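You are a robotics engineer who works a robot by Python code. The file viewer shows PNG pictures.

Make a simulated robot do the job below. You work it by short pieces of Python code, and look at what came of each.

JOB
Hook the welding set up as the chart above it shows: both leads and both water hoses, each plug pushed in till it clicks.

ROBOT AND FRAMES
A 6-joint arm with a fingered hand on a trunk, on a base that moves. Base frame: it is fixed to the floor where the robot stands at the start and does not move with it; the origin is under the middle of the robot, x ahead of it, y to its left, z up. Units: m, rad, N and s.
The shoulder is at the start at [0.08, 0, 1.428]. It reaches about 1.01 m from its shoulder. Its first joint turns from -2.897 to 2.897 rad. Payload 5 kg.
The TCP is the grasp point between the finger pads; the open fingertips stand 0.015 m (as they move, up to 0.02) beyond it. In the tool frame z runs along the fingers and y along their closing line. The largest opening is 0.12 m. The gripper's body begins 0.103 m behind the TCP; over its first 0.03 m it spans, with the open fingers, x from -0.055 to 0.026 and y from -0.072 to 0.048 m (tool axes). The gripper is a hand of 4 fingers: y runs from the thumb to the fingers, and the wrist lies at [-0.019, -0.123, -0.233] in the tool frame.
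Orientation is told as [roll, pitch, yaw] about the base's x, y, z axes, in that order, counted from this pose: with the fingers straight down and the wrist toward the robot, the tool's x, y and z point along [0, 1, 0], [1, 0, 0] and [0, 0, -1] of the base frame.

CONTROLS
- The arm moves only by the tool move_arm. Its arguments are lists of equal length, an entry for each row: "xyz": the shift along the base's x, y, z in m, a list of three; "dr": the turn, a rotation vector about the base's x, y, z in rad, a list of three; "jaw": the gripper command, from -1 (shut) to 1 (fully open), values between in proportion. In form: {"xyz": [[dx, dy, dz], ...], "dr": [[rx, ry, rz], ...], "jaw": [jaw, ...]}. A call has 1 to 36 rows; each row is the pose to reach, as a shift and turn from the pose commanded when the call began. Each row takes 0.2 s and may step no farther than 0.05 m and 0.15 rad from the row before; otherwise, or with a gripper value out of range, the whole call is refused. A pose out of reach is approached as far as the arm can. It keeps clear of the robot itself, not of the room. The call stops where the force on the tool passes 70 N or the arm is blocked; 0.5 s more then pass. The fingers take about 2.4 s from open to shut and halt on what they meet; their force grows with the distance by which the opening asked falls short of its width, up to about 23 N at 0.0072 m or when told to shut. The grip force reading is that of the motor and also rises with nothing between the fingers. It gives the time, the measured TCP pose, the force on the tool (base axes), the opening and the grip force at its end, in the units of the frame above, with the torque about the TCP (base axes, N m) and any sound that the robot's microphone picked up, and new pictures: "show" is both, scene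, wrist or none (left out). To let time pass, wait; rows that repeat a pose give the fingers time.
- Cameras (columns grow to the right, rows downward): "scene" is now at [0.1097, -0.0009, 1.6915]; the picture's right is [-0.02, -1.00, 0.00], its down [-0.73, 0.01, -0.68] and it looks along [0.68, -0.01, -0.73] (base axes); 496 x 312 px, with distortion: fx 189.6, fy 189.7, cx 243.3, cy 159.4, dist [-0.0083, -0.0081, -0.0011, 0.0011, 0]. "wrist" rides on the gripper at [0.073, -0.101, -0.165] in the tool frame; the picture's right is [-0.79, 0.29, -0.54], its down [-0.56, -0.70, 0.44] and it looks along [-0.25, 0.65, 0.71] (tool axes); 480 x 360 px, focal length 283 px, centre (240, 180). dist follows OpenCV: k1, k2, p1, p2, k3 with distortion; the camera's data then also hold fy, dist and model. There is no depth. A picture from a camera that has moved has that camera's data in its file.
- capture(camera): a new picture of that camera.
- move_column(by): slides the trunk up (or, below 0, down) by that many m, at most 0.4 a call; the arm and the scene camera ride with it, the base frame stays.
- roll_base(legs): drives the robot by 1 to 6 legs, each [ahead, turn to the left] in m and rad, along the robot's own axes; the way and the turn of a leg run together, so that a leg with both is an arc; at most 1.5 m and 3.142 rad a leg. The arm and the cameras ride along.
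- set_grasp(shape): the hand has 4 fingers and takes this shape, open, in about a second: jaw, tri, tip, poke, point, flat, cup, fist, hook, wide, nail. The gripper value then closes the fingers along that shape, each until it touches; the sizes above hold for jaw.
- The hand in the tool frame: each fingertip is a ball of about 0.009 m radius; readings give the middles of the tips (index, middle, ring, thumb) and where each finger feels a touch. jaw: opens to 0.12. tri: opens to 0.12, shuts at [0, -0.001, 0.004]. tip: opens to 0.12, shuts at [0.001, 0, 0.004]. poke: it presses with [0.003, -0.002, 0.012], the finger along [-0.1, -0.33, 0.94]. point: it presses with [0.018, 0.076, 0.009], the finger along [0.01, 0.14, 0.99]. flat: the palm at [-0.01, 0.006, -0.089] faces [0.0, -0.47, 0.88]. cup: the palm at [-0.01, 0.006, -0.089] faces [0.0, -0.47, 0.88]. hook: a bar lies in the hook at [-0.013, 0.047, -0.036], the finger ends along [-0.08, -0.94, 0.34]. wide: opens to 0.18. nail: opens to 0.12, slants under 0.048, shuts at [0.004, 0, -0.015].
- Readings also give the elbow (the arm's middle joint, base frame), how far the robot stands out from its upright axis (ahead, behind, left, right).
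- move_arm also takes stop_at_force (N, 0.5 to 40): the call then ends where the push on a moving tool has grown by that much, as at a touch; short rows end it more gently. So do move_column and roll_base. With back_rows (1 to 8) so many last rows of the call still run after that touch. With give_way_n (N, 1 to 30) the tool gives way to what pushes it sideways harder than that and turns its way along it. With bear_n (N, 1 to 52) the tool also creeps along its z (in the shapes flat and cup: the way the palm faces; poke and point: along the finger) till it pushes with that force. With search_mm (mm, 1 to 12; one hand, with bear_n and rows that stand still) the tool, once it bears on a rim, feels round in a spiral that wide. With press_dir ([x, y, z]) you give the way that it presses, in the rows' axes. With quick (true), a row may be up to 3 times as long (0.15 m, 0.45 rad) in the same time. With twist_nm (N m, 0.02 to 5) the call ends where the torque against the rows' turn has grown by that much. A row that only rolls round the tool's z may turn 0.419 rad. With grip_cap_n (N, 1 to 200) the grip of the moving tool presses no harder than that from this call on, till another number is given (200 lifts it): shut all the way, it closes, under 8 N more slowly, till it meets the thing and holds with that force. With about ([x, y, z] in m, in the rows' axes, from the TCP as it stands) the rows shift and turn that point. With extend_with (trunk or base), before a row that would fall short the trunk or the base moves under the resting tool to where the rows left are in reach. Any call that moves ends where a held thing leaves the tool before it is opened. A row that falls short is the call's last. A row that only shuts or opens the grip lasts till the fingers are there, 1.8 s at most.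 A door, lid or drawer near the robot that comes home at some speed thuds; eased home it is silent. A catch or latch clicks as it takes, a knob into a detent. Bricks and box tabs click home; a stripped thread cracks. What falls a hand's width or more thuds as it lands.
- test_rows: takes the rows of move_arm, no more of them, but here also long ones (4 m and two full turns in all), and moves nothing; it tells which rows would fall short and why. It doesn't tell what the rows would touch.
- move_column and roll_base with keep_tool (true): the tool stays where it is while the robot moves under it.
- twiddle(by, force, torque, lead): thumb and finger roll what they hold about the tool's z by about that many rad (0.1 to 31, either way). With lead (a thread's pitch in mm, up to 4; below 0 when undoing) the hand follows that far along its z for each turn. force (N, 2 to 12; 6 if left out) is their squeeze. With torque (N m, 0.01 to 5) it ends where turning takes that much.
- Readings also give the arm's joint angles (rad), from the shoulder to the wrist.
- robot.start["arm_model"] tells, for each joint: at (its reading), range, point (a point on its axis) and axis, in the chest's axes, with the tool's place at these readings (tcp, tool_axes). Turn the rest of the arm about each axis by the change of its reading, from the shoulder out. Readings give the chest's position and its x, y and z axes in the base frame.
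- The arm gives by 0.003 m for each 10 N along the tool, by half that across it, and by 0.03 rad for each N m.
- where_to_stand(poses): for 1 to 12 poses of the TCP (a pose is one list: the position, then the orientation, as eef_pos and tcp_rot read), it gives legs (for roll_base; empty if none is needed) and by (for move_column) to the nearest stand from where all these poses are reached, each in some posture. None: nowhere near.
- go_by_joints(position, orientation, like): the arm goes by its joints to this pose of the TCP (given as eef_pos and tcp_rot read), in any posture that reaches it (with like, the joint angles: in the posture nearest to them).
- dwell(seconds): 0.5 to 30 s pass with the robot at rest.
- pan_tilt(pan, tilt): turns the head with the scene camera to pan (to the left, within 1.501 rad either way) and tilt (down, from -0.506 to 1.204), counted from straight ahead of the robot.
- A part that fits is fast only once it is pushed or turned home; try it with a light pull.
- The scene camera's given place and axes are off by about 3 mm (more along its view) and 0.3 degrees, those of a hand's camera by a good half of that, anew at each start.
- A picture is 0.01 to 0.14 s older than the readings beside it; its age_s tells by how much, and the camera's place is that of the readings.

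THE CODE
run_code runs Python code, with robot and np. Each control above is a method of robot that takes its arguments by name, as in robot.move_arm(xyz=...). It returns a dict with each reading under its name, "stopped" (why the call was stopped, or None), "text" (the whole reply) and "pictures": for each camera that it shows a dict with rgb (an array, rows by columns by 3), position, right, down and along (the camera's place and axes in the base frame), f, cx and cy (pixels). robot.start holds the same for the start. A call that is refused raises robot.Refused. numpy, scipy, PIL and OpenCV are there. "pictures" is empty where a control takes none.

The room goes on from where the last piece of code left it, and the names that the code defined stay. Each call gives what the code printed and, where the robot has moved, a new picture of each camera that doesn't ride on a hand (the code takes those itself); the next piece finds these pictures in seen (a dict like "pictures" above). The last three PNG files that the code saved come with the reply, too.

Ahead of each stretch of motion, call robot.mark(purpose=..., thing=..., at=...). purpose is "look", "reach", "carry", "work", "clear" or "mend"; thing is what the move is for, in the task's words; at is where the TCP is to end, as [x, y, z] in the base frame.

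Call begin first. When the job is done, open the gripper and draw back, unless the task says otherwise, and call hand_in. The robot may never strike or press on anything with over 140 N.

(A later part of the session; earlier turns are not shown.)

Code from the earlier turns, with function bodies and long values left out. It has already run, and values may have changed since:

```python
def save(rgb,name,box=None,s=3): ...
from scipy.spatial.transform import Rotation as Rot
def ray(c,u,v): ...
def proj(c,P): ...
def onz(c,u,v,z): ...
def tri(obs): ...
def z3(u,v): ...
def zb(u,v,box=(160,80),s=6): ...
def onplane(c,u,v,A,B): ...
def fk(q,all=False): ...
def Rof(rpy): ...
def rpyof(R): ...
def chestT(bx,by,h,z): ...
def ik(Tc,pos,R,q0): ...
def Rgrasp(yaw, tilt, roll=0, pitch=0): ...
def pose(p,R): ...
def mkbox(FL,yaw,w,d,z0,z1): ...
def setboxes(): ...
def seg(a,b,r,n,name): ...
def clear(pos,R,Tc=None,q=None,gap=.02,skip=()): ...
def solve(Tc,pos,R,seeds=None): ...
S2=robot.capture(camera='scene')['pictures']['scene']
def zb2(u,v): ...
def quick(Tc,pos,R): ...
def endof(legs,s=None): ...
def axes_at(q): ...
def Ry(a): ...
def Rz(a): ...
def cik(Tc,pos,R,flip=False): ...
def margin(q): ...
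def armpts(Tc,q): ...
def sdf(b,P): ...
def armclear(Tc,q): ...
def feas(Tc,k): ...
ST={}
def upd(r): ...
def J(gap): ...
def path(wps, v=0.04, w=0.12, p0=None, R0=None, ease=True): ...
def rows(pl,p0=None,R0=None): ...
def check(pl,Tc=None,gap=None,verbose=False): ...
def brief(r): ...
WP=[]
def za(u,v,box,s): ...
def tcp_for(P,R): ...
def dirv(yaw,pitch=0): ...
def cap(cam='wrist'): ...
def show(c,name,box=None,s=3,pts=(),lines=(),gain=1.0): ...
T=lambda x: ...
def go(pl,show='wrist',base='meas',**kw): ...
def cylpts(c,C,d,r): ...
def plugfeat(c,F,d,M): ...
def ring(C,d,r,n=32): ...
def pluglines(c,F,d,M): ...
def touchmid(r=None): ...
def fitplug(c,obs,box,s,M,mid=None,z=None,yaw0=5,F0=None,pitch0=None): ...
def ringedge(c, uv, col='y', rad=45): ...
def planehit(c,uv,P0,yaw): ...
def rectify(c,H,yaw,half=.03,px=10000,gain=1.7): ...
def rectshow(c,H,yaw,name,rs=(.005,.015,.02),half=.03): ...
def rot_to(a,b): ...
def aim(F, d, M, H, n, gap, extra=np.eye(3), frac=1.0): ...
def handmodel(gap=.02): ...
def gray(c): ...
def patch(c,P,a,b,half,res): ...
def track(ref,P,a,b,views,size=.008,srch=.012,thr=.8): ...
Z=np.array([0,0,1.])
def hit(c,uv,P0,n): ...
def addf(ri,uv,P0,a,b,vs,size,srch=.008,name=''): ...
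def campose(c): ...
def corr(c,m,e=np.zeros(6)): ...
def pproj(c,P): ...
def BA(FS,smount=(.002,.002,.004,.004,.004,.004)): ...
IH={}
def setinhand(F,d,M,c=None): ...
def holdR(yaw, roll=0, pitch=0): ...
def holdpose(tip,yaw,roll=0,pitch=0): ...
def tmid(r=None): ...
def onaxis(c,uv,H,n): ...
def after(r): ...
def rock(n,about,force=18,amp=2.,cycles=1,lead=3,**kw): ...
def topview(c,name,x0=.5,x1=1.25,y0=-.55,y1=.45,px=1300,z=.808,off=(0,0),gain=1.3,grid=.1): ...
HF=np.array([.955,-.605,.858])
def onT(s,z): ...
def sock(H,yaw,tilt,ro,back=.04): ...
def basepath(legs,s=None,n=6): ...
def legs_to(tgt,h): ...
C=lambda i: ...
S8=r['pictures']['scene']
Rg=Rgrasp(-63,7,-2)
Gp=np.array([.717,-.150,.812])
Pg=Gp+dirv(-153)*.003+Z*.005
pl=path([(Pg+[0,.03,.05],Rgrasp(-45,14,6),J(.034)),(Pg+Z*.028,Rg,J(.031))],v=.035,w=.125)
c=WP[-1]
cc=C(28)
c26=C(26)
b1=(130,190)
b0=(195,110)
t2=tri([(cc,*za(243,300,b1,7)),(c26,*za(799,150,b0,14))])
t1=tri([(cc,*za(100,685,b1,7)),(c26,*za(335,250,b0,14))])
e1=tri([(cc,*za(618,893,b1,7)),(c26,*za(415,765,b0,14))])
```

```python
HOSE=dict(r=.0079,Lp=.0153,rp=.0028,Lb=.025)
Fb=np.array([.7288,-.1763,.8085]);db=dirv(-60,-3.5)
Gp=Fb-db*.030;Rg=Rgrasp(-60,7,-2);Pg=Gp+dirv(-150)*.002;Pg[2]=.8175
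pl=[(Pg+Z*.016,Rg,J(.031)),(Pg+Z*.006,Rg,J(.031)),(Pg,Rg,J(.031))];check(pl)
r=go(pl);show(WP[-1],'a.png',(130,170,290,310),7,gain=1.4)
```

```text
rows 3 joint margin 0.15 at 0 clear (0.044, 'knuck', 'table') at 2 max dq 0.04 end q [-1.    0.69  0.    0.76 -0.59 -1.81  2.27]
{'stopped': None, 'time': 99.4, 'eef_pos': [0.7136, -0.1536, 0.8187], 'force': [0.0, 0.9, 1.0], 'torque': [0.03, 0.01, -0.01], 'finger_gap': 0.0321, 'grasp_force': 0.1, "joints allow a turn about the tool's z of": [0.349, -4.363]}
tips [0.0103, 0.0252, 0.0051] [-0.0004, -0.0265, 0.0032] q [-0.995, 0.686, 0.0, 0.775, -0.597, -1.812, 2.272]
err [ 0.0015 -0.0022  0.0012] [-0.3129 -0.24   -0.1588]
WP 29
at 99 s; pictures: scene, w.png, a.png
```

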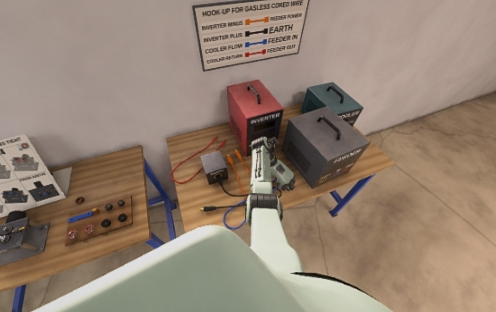

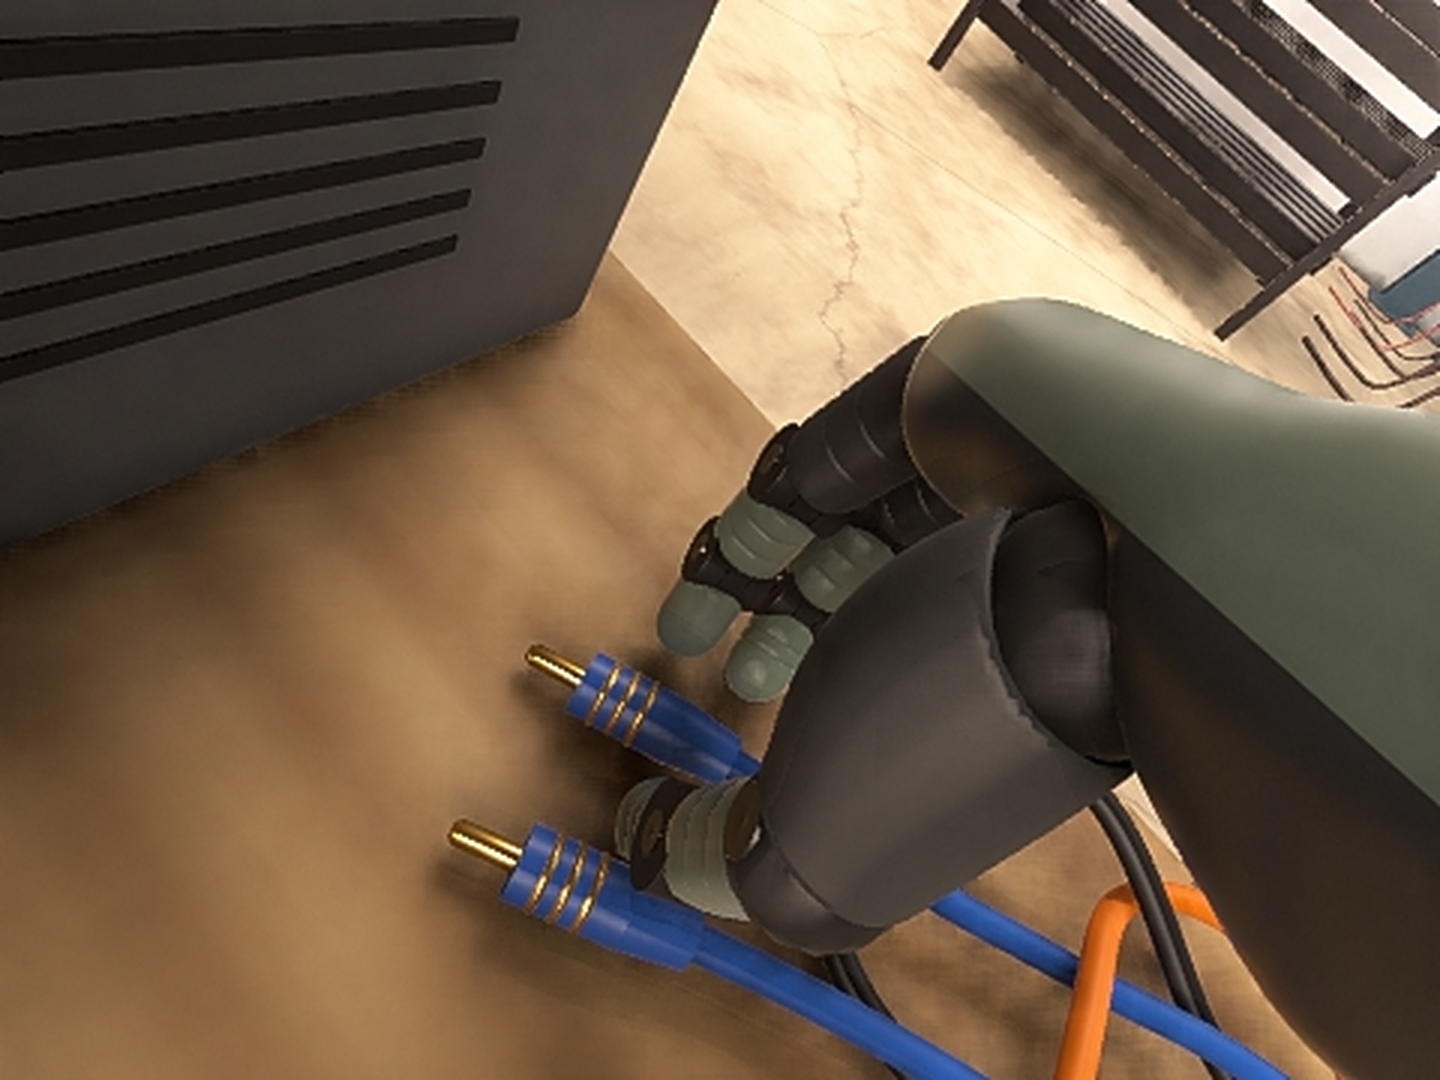

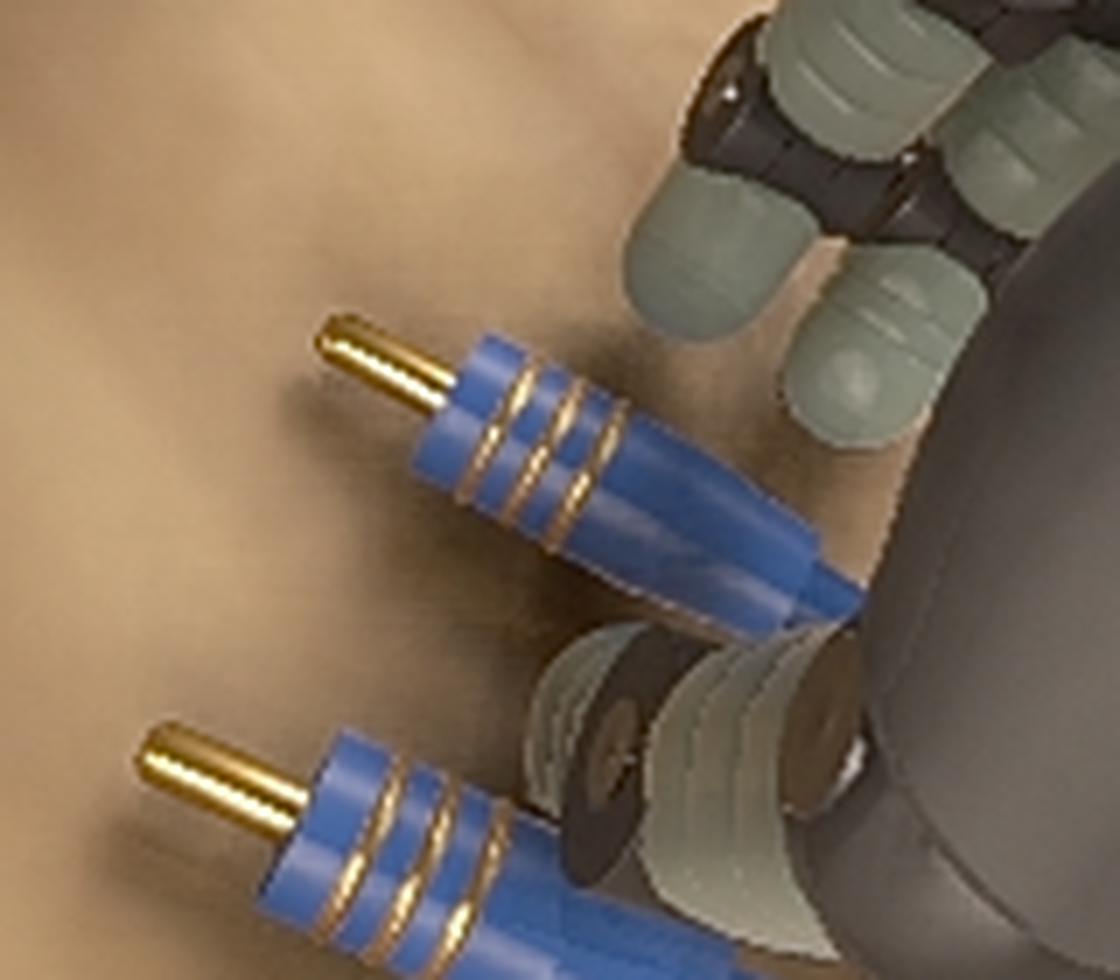

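```python
Pg2=ST['p']-Z*.0015-db*.002
r=go([(Pg2,Rg,J(.031)),(Pg2,Rg,-1.),(Pg2,Rg,-1.),(Pg2,Rg,-1.),(Pg2,Rg,-1.)]);print(r['fingertips']);show(WP[-1],'a.png',(130,170,290,310),7,gain=1.4)
```

```text
{'stopped': None, 'time': 101.4, 'eef_pos': [0.7121, -0.1501, 0.8172], 'force': [0.2, 0.5, 0.5], 'mean force': [-0.16, 0.01, 1.01], 'torque': [-0.01, -0.04, -0.02], 'finger_gap': 0.0072, 'grasp_force': 23.0, 'touch': [[0.0108, 0.0059, 0.0061], [-0.0094, 0.0031, 0.0027], None, [-0.0001, -0.0103, 0.0041]], "joints allow a turn about the tool's z of": [0.349, -4.363]}
tips [0.0108, 0.0118, 0.0058] [0.0, -0.0171, 0.0033] q [-0.998, 0.684, 0.0, 0.771, -0.599, -1.812, 2.267]
err [-0.0005  0.0018 -0.0001] [-0.2785  0.0435  0.1795]
WP 30
[[0.0108, 0.0118, 0.0058], [-0.01, 0.0087, 0.0045], [-0.0329, -0.008, -0.0715], [0.0, -0.0171, 0.0033]]
at 101 s; pictures: scene, w.png, a.png
```

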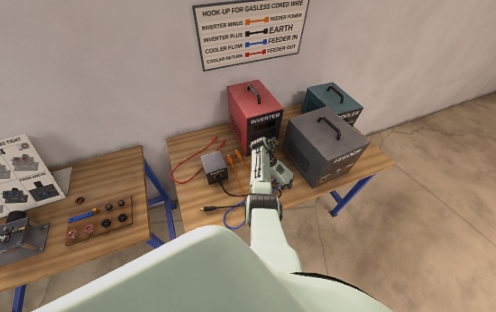

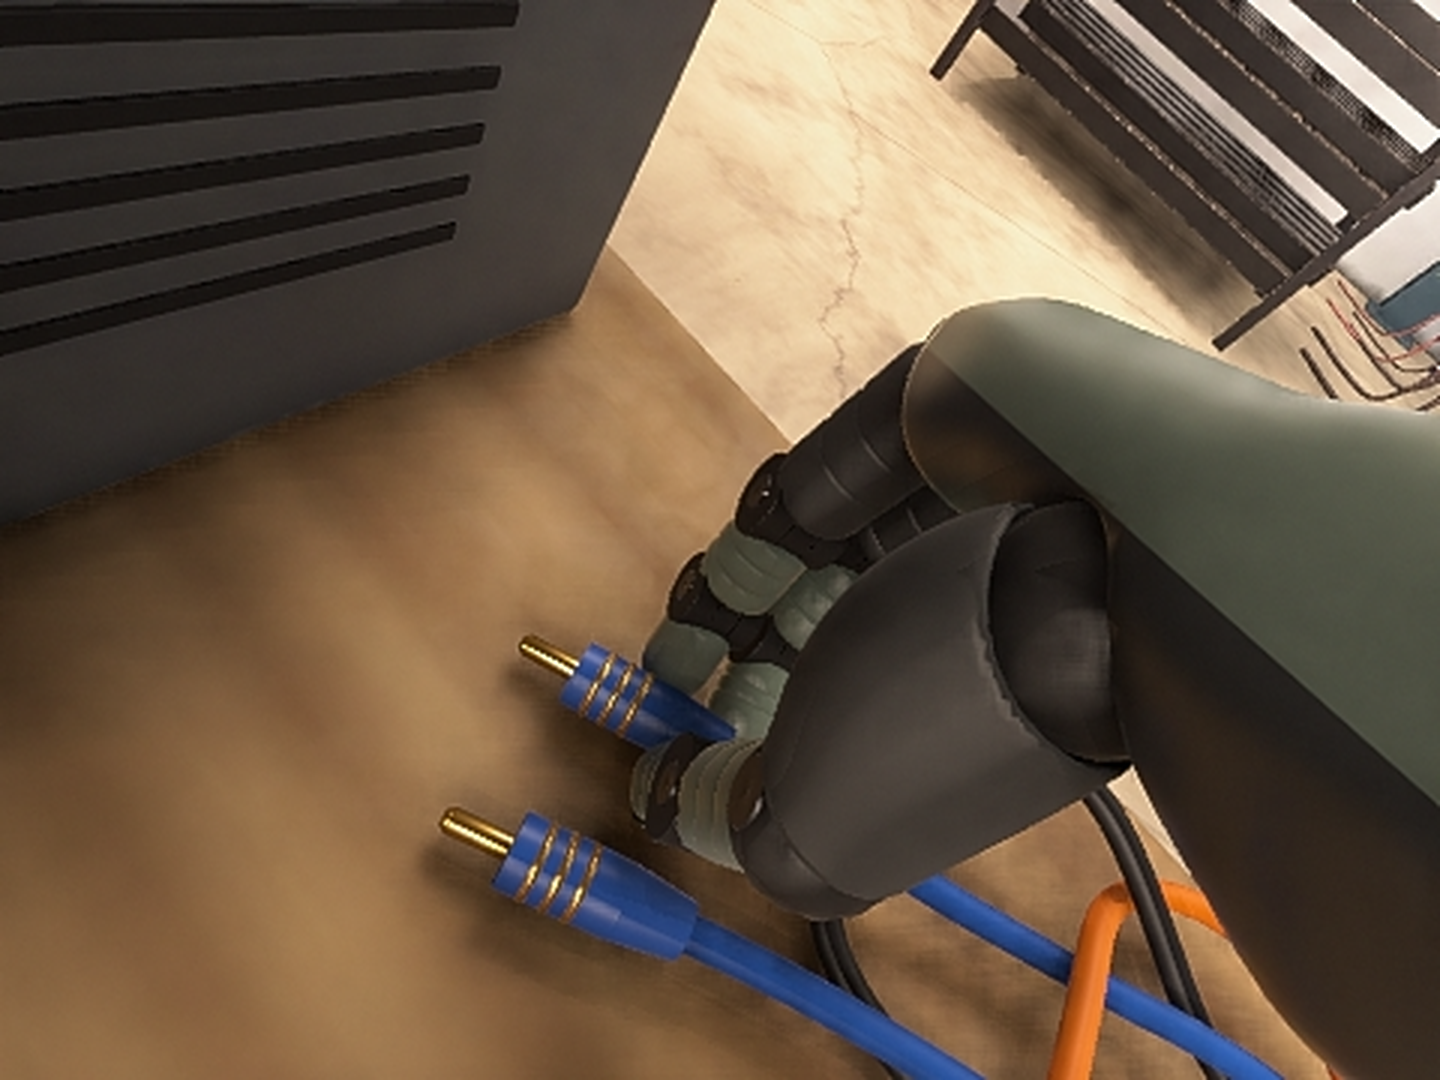

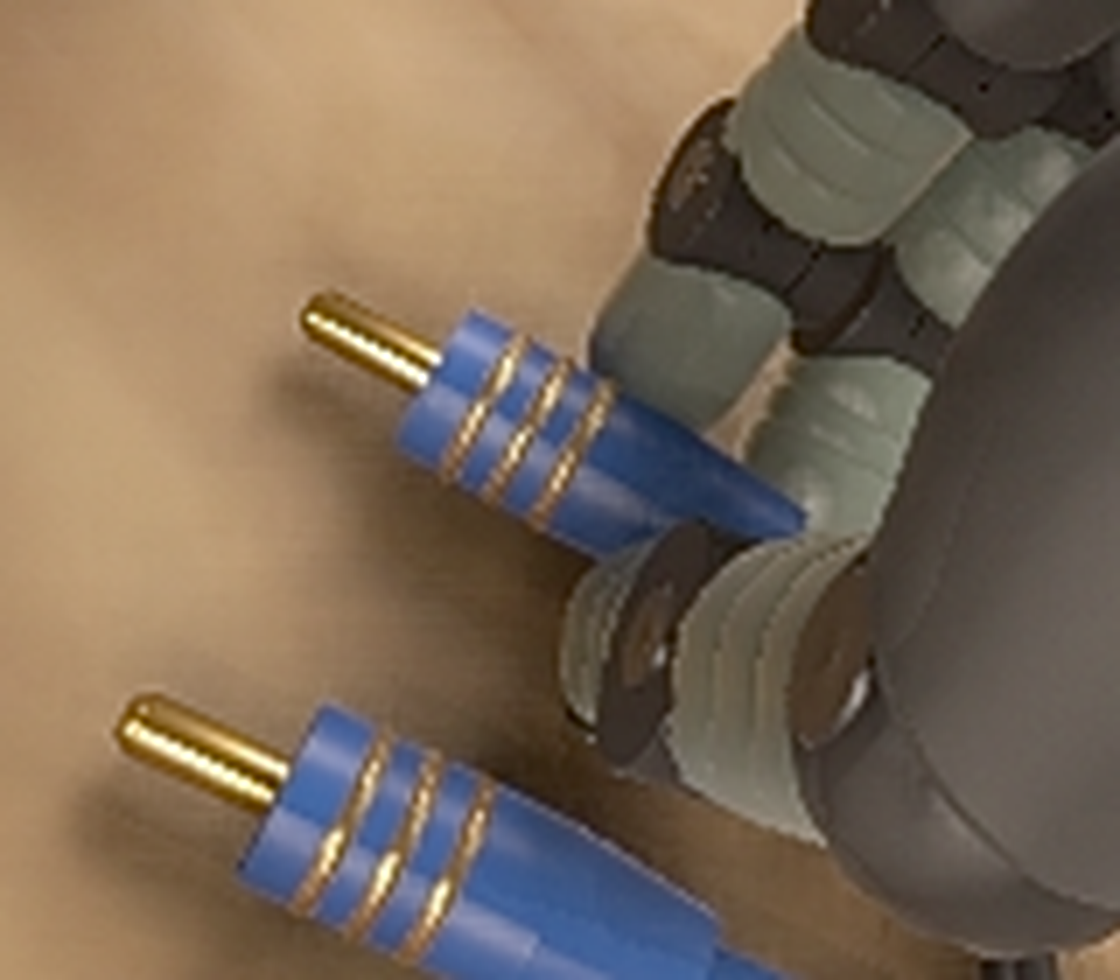

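```python
ct=np.array([w['R'].T@(w['position']-w['p']) for w in WP]);print(ct.mean(0),ct.std(0))
CT=ct.mean(0);CR=Rot.from_matrix([w['R'].T@campose(w) for w in WP]).mean().as_matrix()
def tcp_of(c):  # TCP pose that goes with this picture's own camera pose
    u_,_,v_=np.linalg.svd(campose(c)@CR.T);R=u_@v_;return c['position']-R@CT,R
def setinhand(F,d,M,c):
    p,R=tcp_of(c);IH.update(F=R.T@(F-p),d=R.T@d,M=M);print('in hand F',IH['F'],'d',IH['d'],'tilt %.1f skew %.1f'%(np.degrees(np.arctan2(IH['d'][2],IH['d'][0])),np.degrees(np.arcsin(-IH['d'][1]))))
cc=C(30);b1=(130,170)
F,d=fitplug(cc,dict(tip=(303,305),fu=(470,309),fl=(396,440),fm=(433,375),ru=(675,420),rl=(600,558)),b1,7,HOSE,mid=Fb-db*.005,F0=Fb,yaw0=-60,pitch0=(-3,2))
setinhand(F,d,HOSE,WP[30]);print('touch mid in tool',ST['R'].T@(tmid()-ST['p']),'axis at x=0',IH['F']-IH['d']*IH['F'][0]/IH['d'][0])
show(cc,'a.png',(130,170,290,310),7,gain=1.4,lines=pluglines(cc,F,d,HOSE))
Rc=Rgrasp(-35,8,22);Pc=np.array([.535,-.215,.895])
pl=path([(ST['p']+[-.008,-.003,.022],Rgrasp(-58,7,4),-1.),([.63,-.19,.865],Rgrasp(-48,8,15),-1.),(Pc,Rc,-1.)],v=.03,w=.1);check(pl,verbose=False)
x,y,h=ST['r']['robot x, y, heading'];hd=np.array([np.cos(h),np.sin(h),0])
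print([clear(Pc+hd*s,Rc)[0] for s in (0,.1,.2,.3,.4,.45)],Pc+hd*.44)
Tn=ST['Tc'].copy();Tn[:3,3]+=hd*.44;print(Tn[:3,3])
for z in (1.41,1.46,1.52):
  Tn[2,3]=z
  for ro in (25,35,45):
    o=[]
    for back in (.1,.025):
        pp,R=sock(HF,3.5,4,ro,back);q=cik(Tn,pp,R);o.append(None if q is None else (q[3:].round(2),clear(pp,R,Tn,q)))
    print(z,ro,o)
```

```text
[ 0.0738 -0.102  -0.1636] [0.0013 0.0009 0.0009]
F [ 0.7292 -0.1763  0.8071] yaw -61.1 pitch -1.8 sd [0.0004 0.0002 0.0007 0.9745 1.3684] res [-1.5 -1.4 -0.  -1.1 -1.4  0.8  0.4  0.1  1.4  0.6  1.6  0.4 -0.4 -0.3  1.9  0.6]
pinch behind front 0.0053
in hand F [ 0.0318 -0.0007  0.0142] d [0.9878 0.0235 0.1541] tilt 8.9 skew -1.3
touch mid in tool [ 0.0003 -0.0029  0.0042] axis at x=0 [ 0.     -0.0014  0.0092]
rows 9 joint margin 0.11 at 8 clear (0.05, 'knuck', 'table') at 0 max dq 0.20 end q [-0.5   0.22  0.    1.86 -0.24 -1.9   1.3 ]
[(0.084, 'cam', 'feed'), (0.048, 'cam', 'feed'), (0.045, 'cam', 'feed'), (0.043, 'cam', 'feed'), (0.054, 'thumb', 'feed'), (0.085, 'flange', 'feed')] [ 0.6327 -0.644   0.895 ]
[ 0.2974 -0.1828  1.4101]
1.41 25 [(array([ 1.15, -0.13, -1.59,  0.94]), [(0.015, 'fore', 'feed'), (0.059, 'fore', 'feed_h')]), (array([ 0.73, -0.15, -1.4 ,  1.03]), [(0.001, 'palm', 'cool'), (0.044, 'fore', 'feed')])]
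1.41 35 [(array([ 0.97,  0.01, -1.61,  0.9 ]), [(0.028, 'fore', 'feed'), (0.053, 'knuck', 'table')]), (array([ 0.24,  0.  , -1.25,  0.97]), [(0.001, 'palm', 'cool'), (0.029, 'cam', 'cool_h')])]
1.41 45 [(array([ 0.7 ,  0.14, -1.59,  0.85]), [(0.042, 'knuck', 'table'), (0.05, 'fore', 'feed')]), None]
1.46 25 [(array([ 1.  , -0.13, -1.44,  0.96]), [(0.036, 'fore', 'feed'), (0.062, 'cam', 'cool')]), (array([ 0.41, -0.16, -1.17,  1.07]), [(0.001, 'palm', 'cool'), (0.05, 'cam', 'cool_h')])]
1.46 35 [(array([ 0.8 ,  0.01, -1.45,  0.9 ]), [(0.053, 'fore', 'feed'), (0.053, 'knuck', 'table')]), None]
1.46 45 [(array([ 0.31,  0.14, -1.32,  0.82]), [(0.042, 'knuck', 'table'), (0.058, 'cam', 'cool')]), None]
1.52 25 [(array([ 0.75, -0.14, -1.23,  0.99]), [(0.054, 'fore', 'feed'), (0.062, 'cam', 'cool')]), None]
1.52 35 [(array([ 0.36,  0.01, -1.14,  0.9 ]), [(0.053, 'knuck', 'table'), (0.063, 'cam', 'cool')]), None]
1.52 45 [None, None]
at 101 s; pictures: a.png
```

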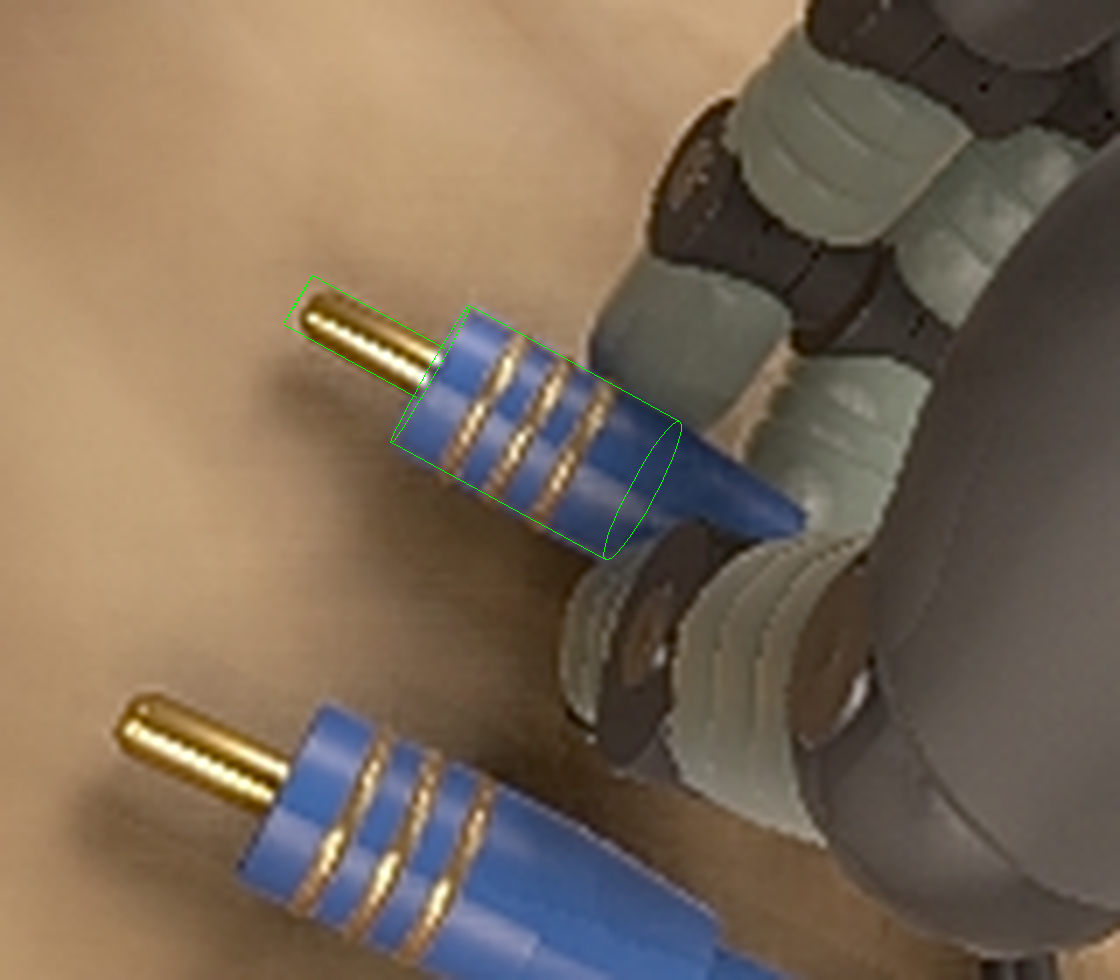

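```python
HOSE['Lp']=.0146
Pc=np.array([.548,-.215,.893])
pl=path([(ST['p']+[-.008,-.003,.022],Rgrasp(-58,7,4),-1.),([.635,-.195,.865],Rgrasp(-48,8,15),-1.),(Pc,Rc,-1.)],v=.025,w=.09);check(pl)
robot.mark(purpose='carry',thing='plug of the blue hose to COOLER FLOW',at=[.92,-.607,.865])
r=go(pl);topview(cap('scene'),'a.png',x0=.45,y0=-.6)
```

```text
rows 10 joint margin 0.12 at 9 clear (0.05, 'knuck', 'table') at 0 max dq 0.19 end q [-0.52  0.23  0.    1.83 -0.25 -1.89  1.33]
{'stopped': None, 'time': 103.9, 'eef_pos': [0.5483, -0.2132, 0.8923], 'force': [1.1, 3.3, -1.8], 'torque': [-0.09, -0.06, -0.14], 'finger_gap': 0.0046, 'grasp_force': 23.2, 'touch': [[0.0123, 0.0064, 0.006], [-0.0077, 0.0011, 0.0043], None, [0.0013, -0.0109, 0.0045]], "joints allow a turn about the tool's z of": [0.175, -3.142]}
tips [0.0128, 0.0112, 0.0045] [0.0011, -0.0173, 0.0041] q [-0.517, 0.23, 0.0, 1.834, -0.244, -1.888, 1.328]
err [ 0.0003  0.0018 -0.0007] [-0.0101 -0.0172 -0.142 ]
WP 31
at 104 s; pictures: scene, w.png, a.png
```

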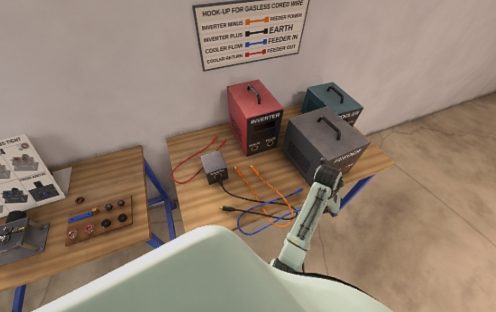

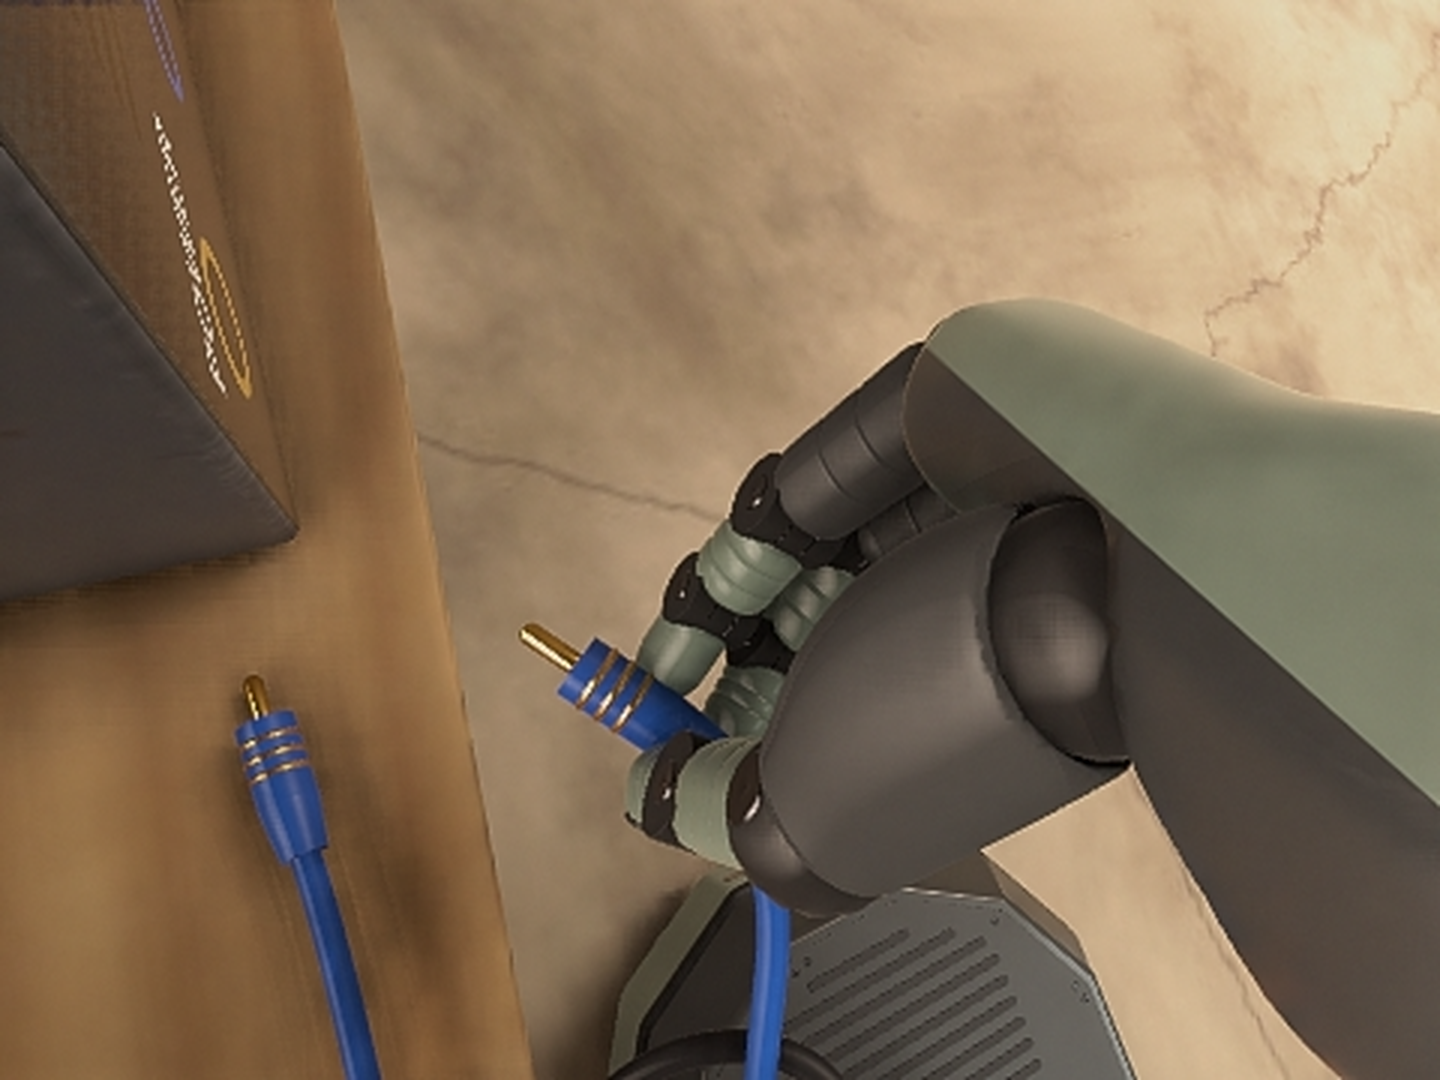

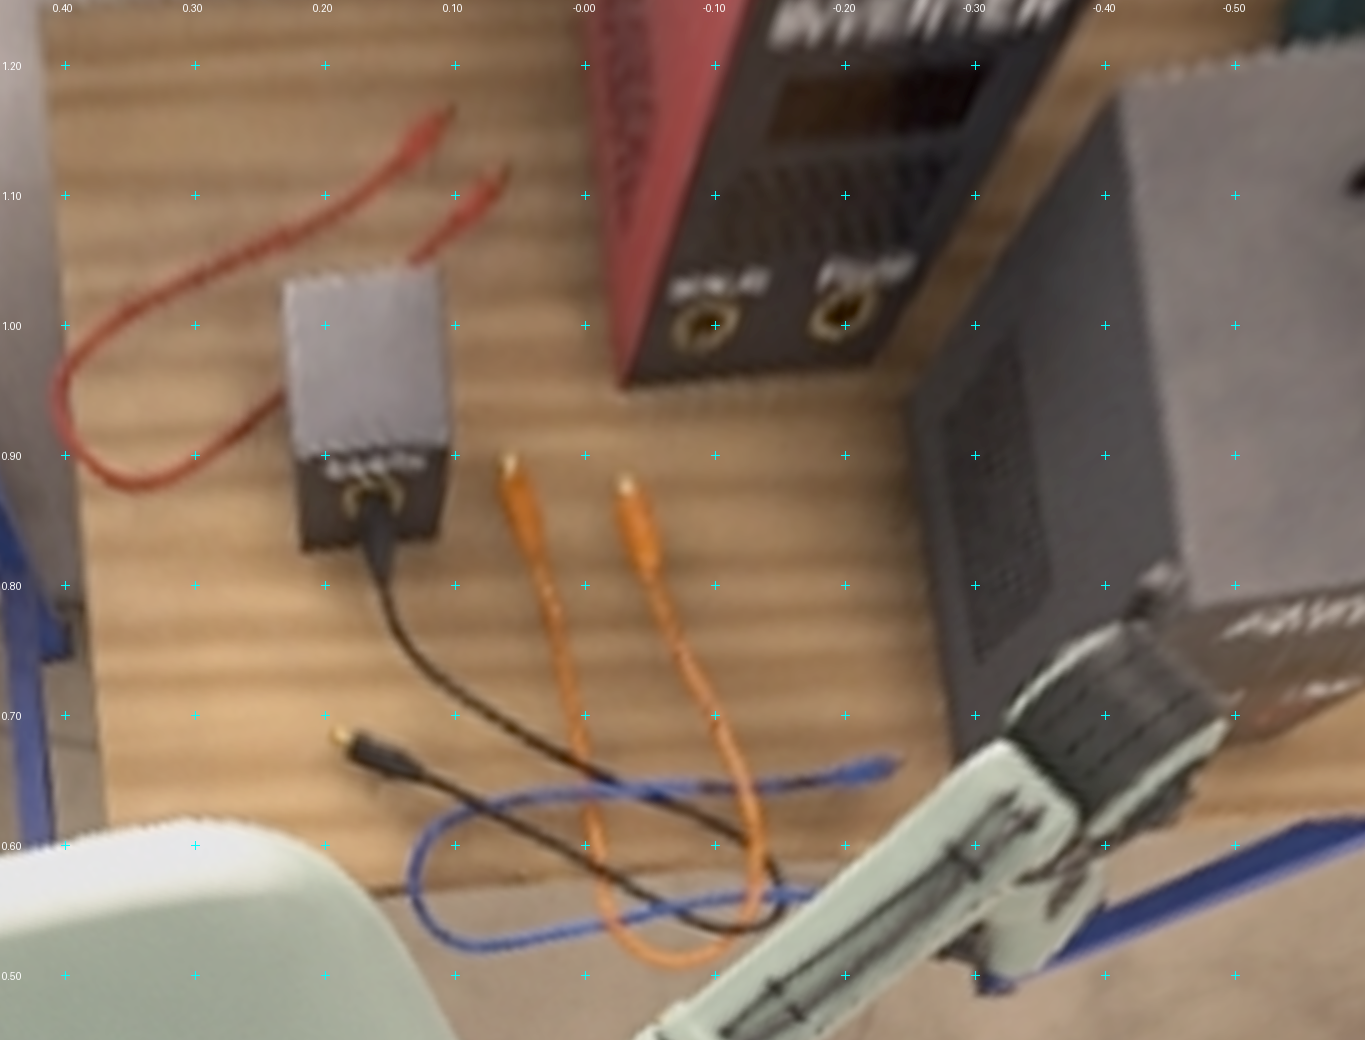

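```python
HI=np.array([.666,-.418,.858])
for pp,a in [([.56,-.3,.875],(-48,8,15)),([.565,-.38,.87],(-50,8,10)),([.565,-.44,.87],(-50,8,5)),([.565,-.48,.87],(-45,8,0)),([.56,-.44,.865],(-10,9,-15)),([.59,-.43,.865],(8.8,9,-25)),([.64,-.422,.865],(8.8,9,-25))]:
    R=Rgrasp(*a);q=cik(ST['Tc'],pp,R);print(pp,a,None if q is None else q.round(2),clear(np.array(pp),R,ST['Tc'],q))
print(tri([(C(31),*z3(226,318)),(S8,*z3(966,541)),(S2,*zb2(911,699))]))
show(C(31),'a.png',(130,170,290,310),7,gain=1.4)
```

```text
[0.56, -0.3, 0.875] (-48, 8, 15) [-0.51  0.39  0.    1.52 -0.39 -1.78  1.53] [(0.016, 'cam', 'feed'), (0.11, 'cam', 'feed_h')]
[0.565, -0.38, 0.87] (-50, 8, 10) [-0.46  0.57  0.    1.2  -0.47 -1.63  1.56] [(0.004, 'cam', 'feed'), (0.059, 'cam', 'feed_h')]
[0.565, -0.44, 0.87] (-50, 8, 5) [-0.44  0.72  0.    0.91 -0.56 -1.49  1.6 ] [(-0.003, 'cam', 'feed'), (0.047, 'cam', 'feed_h')]
[0.565, -0.48, 0.87] (-45, 8, 0) [-0.42  0.81  0.    0.7  -0.64 -1.33  1.58] [(-0.012, 'cam', 'feed'), (0.044, 'cam', 'feed_h')]
[0.56, -0.44, 0.865] (-10, 9, -15) [-0.42  0.38  0.    1.32 -0.62 -1.    1.  ] [(-0.012, 'cam', 'feed'), (0.115, 'cam', 'feed_h')]
[0.59, -0.43, 0.865] (8.8, 9, -25) [-0.39  0.28  0.    1.37 -0.49 -0.64  0.72] [(0.027, 'cam', 'feed'), (0.112, 'knuck', 'table')]
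[0.64, -0.422, 0.865] (8.8, 9, -25) [-0.48  0.35  0.    1.27 -0.62 -0.66  0.87] [(0.005, 'index', 'feed'), (0.104, 'curl', 'table')]
(array([ 0.651 , -0.3291,  0.8639]), [0.0007, 0.0021, 0.0024])
at 104 s; pictures: a.png
```

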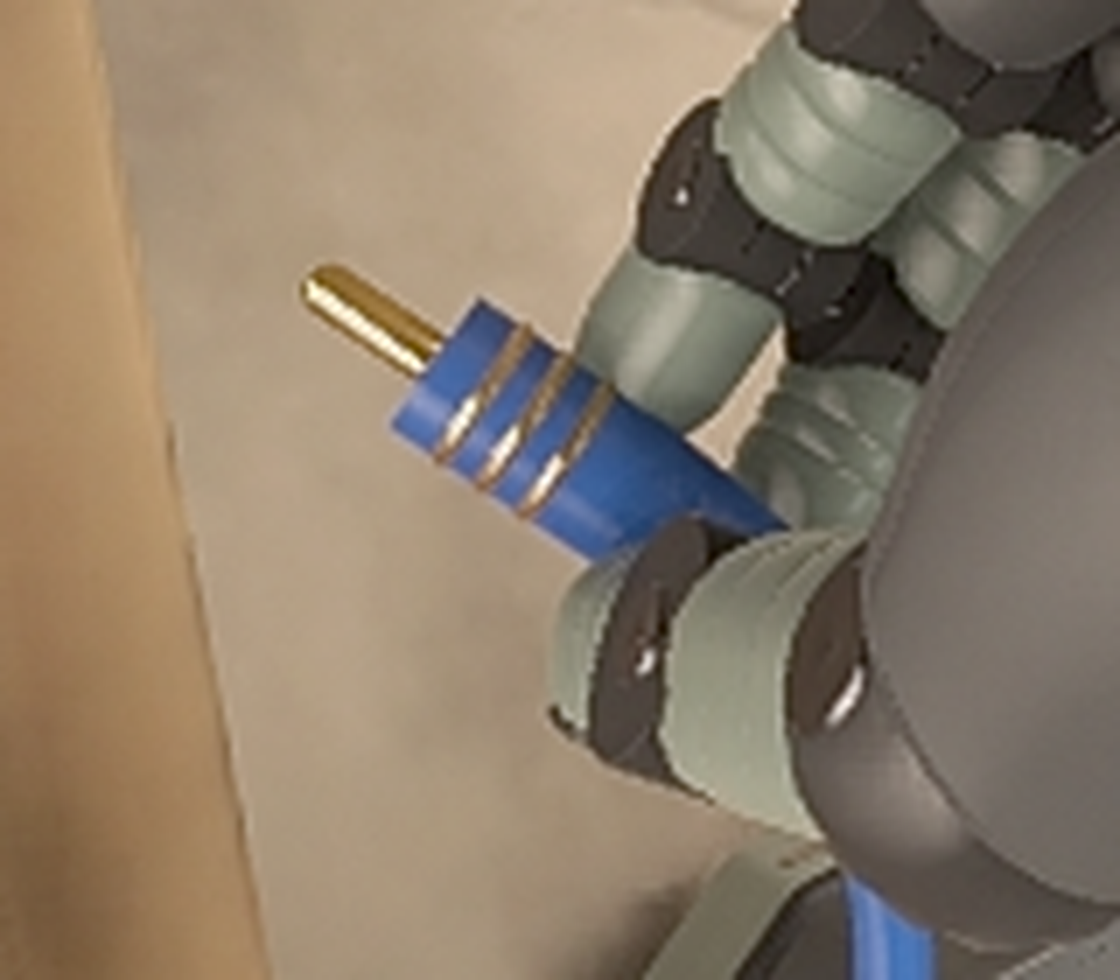

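```python
import inspect
import dis
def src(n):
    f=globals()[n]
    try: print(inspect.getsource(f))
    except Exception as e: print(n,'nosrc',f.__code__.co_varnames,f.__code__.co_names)
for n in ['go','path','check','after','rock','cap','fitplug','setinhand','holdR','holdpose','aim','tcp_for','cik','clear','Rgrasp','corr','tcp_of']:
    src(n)
```

```text
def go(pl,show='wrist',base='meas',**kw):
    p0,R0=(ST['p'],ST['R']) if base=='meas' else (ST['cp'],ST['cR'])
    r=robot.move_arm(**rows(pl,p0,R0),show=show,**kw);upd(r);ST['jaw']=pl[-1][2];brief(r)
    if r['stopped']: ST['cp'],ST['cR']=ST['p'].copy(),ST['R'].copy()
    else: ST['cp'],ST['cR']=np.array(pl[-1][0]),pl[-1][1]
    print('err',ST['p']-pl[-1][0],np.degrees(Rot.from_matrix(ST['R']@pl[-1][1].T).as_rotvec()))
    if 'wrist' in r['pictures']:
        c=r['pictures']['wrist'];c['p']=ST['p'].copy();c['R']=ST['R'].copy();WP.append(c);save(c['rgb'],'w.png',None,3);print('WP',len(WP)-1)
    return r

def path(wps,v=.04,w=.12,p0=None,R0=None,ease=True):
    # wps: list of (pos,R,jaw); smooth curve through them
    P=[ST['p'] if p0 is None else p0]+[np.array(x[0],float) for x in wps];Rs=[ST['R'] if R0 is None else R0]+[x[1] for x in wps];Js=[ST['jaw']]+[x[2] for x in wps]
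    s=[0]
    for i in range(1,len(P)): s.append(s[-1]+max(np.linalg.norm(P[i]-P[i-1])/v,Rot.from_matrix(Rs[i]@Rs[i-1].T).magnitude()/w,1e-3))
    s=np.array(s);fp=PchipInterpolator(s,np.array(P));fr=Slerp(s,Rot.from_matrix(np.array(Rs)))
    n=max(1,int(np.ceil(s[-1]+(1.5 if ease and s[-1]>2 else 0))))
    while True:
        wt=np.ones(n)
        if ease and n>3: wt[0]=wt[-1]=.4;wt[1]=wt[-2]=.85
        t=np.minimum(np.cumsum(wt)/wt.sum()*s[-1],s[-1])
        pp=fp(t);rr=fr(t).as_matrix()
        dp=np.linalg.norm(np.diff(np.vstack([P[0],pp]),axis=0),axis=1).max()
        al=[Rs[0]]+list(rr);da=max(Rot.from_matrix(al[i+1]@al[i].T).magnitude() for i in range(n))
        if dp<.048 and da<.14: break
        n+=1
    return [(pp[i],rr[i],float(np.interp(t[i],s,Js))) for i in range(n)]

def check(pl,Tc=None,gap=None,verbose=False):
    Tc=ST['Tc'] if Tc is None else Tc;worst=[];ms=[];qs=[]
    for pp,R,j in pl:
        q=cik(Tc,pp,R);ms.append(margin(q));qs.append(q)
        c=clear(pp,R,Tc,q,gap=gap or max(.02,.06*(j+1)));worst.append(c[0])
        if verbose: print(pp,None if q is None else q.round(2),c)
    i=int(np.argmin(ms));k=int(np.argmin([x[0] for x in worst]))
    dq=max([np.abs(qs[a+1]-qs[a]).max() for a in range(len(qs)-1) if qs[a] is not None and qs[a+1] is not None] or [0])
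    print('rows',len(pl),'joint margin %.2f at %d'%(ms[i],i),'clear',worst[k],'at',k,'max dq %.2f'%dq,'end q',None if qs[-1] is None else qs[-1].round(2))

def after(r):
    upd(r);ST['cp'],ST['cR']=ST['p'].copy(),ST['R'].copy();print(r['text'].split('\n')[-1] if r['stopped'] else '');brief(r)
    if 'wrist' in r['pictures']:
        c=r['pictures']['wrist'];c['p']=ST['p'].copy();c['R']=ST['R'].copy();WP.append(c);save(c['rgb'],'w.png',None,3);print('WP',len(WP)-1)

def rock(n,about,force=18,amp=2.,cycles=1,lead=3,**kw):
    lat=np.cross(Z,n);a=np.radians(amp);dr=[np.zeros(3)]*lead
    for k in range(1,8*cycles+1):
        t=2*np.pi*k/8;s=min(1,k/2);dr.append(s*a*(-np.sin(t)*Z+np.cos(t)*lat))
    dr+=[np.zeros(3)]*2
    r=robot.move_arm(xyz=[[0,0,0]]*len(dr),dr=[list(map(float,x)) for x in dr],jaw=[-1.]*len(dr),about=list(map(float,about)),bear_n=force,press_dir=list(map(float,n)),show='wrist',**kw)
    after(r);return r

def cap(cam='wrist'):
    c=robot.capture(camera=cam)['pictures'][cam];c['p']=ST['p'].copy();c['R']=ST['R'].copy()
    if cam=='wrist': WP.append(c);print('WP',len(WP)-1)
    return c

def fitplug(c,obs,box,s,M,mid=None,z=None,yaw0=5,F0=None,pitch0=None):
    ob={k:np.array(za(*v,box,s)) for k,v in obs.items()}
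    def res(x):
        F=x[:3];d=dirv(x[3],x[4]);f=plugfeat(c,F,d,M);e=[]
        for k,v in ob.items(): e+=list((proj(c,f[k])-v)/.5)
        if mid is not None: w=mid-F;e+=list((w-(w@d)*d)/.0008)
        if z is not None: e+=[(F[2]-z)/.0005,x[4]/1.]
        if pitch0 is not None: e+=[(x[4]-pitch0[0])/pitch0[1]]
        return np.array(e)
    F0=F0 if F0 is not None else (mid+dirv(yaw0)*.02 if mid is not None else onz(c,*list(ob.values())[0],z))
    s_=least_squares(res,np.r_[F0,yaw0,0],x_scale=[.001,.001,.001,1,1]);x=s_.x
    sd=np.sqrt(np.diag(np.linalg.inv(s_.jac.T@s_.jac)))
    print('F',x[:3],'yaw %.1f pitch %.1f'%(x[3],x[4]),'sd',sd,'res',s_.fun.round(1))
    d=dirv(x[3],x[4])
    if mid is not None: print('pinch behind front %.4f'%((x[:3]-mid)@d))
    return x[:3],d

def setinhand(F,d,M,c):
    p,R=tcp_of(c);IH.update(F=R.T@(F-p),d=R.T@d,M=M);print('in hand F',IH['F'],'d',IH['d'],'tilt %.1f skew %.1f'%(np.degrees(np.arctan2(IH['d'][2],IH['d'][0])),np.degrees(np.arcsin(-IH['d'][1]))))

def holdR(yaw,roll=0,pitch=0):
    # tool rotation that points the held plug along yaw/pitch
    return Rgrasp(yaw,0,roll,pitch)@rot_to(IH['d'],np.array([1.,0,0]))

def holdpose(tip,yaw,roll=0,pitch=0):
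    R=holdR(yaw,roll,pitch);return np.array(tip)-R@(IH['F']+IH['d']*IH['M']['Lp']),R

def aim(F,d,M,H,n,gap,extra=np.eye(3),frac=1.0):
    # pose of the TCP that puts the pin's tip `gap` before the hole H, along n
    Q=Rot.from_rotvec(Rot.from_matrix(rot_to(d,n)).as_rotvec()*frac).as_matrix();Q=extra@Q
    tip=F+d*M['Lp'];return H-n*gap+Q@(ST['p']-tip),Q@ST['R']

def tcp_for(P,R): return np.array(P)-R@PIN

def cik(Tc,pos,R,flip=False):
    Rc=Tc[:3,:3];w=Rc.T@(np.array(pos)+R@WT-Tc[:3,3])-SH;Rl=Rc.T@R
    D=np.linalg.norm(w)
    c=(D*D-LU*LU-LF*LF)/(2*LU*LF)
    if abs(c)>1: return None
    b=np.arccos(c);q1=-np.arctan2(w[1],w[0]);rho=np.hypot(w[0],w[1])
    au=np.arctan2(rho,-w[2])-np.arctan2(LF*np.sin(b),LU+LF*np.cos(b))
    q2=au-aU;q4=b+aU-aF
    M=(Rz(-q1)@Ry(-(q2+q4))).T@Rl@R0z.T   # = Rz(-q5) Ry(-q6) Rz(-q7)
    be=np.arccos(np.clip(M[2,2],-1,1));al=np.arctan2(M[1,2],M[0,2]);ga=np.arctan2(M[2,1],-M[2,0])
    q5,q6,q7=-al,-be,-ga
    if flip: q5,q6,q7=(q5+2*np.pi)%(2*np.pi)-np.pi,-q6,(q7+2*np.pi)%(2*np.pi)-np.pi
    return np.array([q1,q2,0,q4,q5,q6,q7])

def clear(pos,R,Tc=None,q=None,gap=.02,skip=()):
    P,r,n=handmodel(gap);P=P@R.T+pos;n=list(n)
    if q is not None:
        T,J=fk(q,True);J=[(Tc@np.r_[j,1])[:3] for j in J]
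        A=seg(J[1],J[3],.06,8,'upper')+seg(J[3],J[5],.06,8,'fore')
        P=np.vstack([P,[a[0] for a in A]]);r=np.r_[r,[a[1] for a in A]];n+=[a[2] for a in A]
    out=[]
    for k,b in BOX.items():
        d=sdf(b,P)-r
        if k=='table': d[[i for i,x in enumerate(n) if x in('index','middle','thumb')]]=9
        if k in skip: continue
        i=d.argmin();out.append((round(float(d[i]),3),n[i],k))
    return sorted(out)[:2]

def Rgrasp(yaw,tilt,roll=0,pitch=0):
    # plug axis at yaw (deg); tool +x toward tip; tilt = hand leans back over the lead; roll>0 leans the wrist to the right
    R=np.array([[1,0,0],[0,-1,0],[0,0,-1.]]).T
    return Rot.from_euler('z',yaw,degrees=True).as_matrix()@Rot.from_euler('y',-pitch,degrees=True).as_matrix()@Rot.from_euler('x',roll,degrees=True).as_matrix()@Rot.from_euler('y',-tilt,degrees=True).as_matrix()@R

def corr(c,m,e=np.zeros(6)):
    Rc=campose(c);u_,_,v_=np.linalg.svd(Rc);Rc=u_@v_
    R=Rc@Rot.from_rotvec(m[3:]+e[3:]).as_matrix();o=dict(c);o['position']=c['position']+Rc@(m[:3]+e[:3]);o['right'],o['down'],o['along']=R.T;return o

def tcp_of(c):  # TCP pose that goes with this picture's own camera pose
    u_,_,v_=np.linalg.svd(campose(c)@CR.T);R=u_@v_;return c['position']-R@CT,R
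at 104 s; pictures: none, as the robot has not moved
```

```python
r=robot.capture(camera='scene'); S9=r['pictures']['scene']
show(S9,'s.png',s=3,gain=1.2)
topview(S9,'t.png',x0=0.4,x1=1.2,y0=-0.7,y1=0.45,px=1100)
c=cap('wrist'); print(len(WP))
show(C(len(WP)-1),'w.png',s=2.5,gain=1.3)
```

```text
WP 32
33
at 104 s; pictures: s.png, t.png, w.png
```

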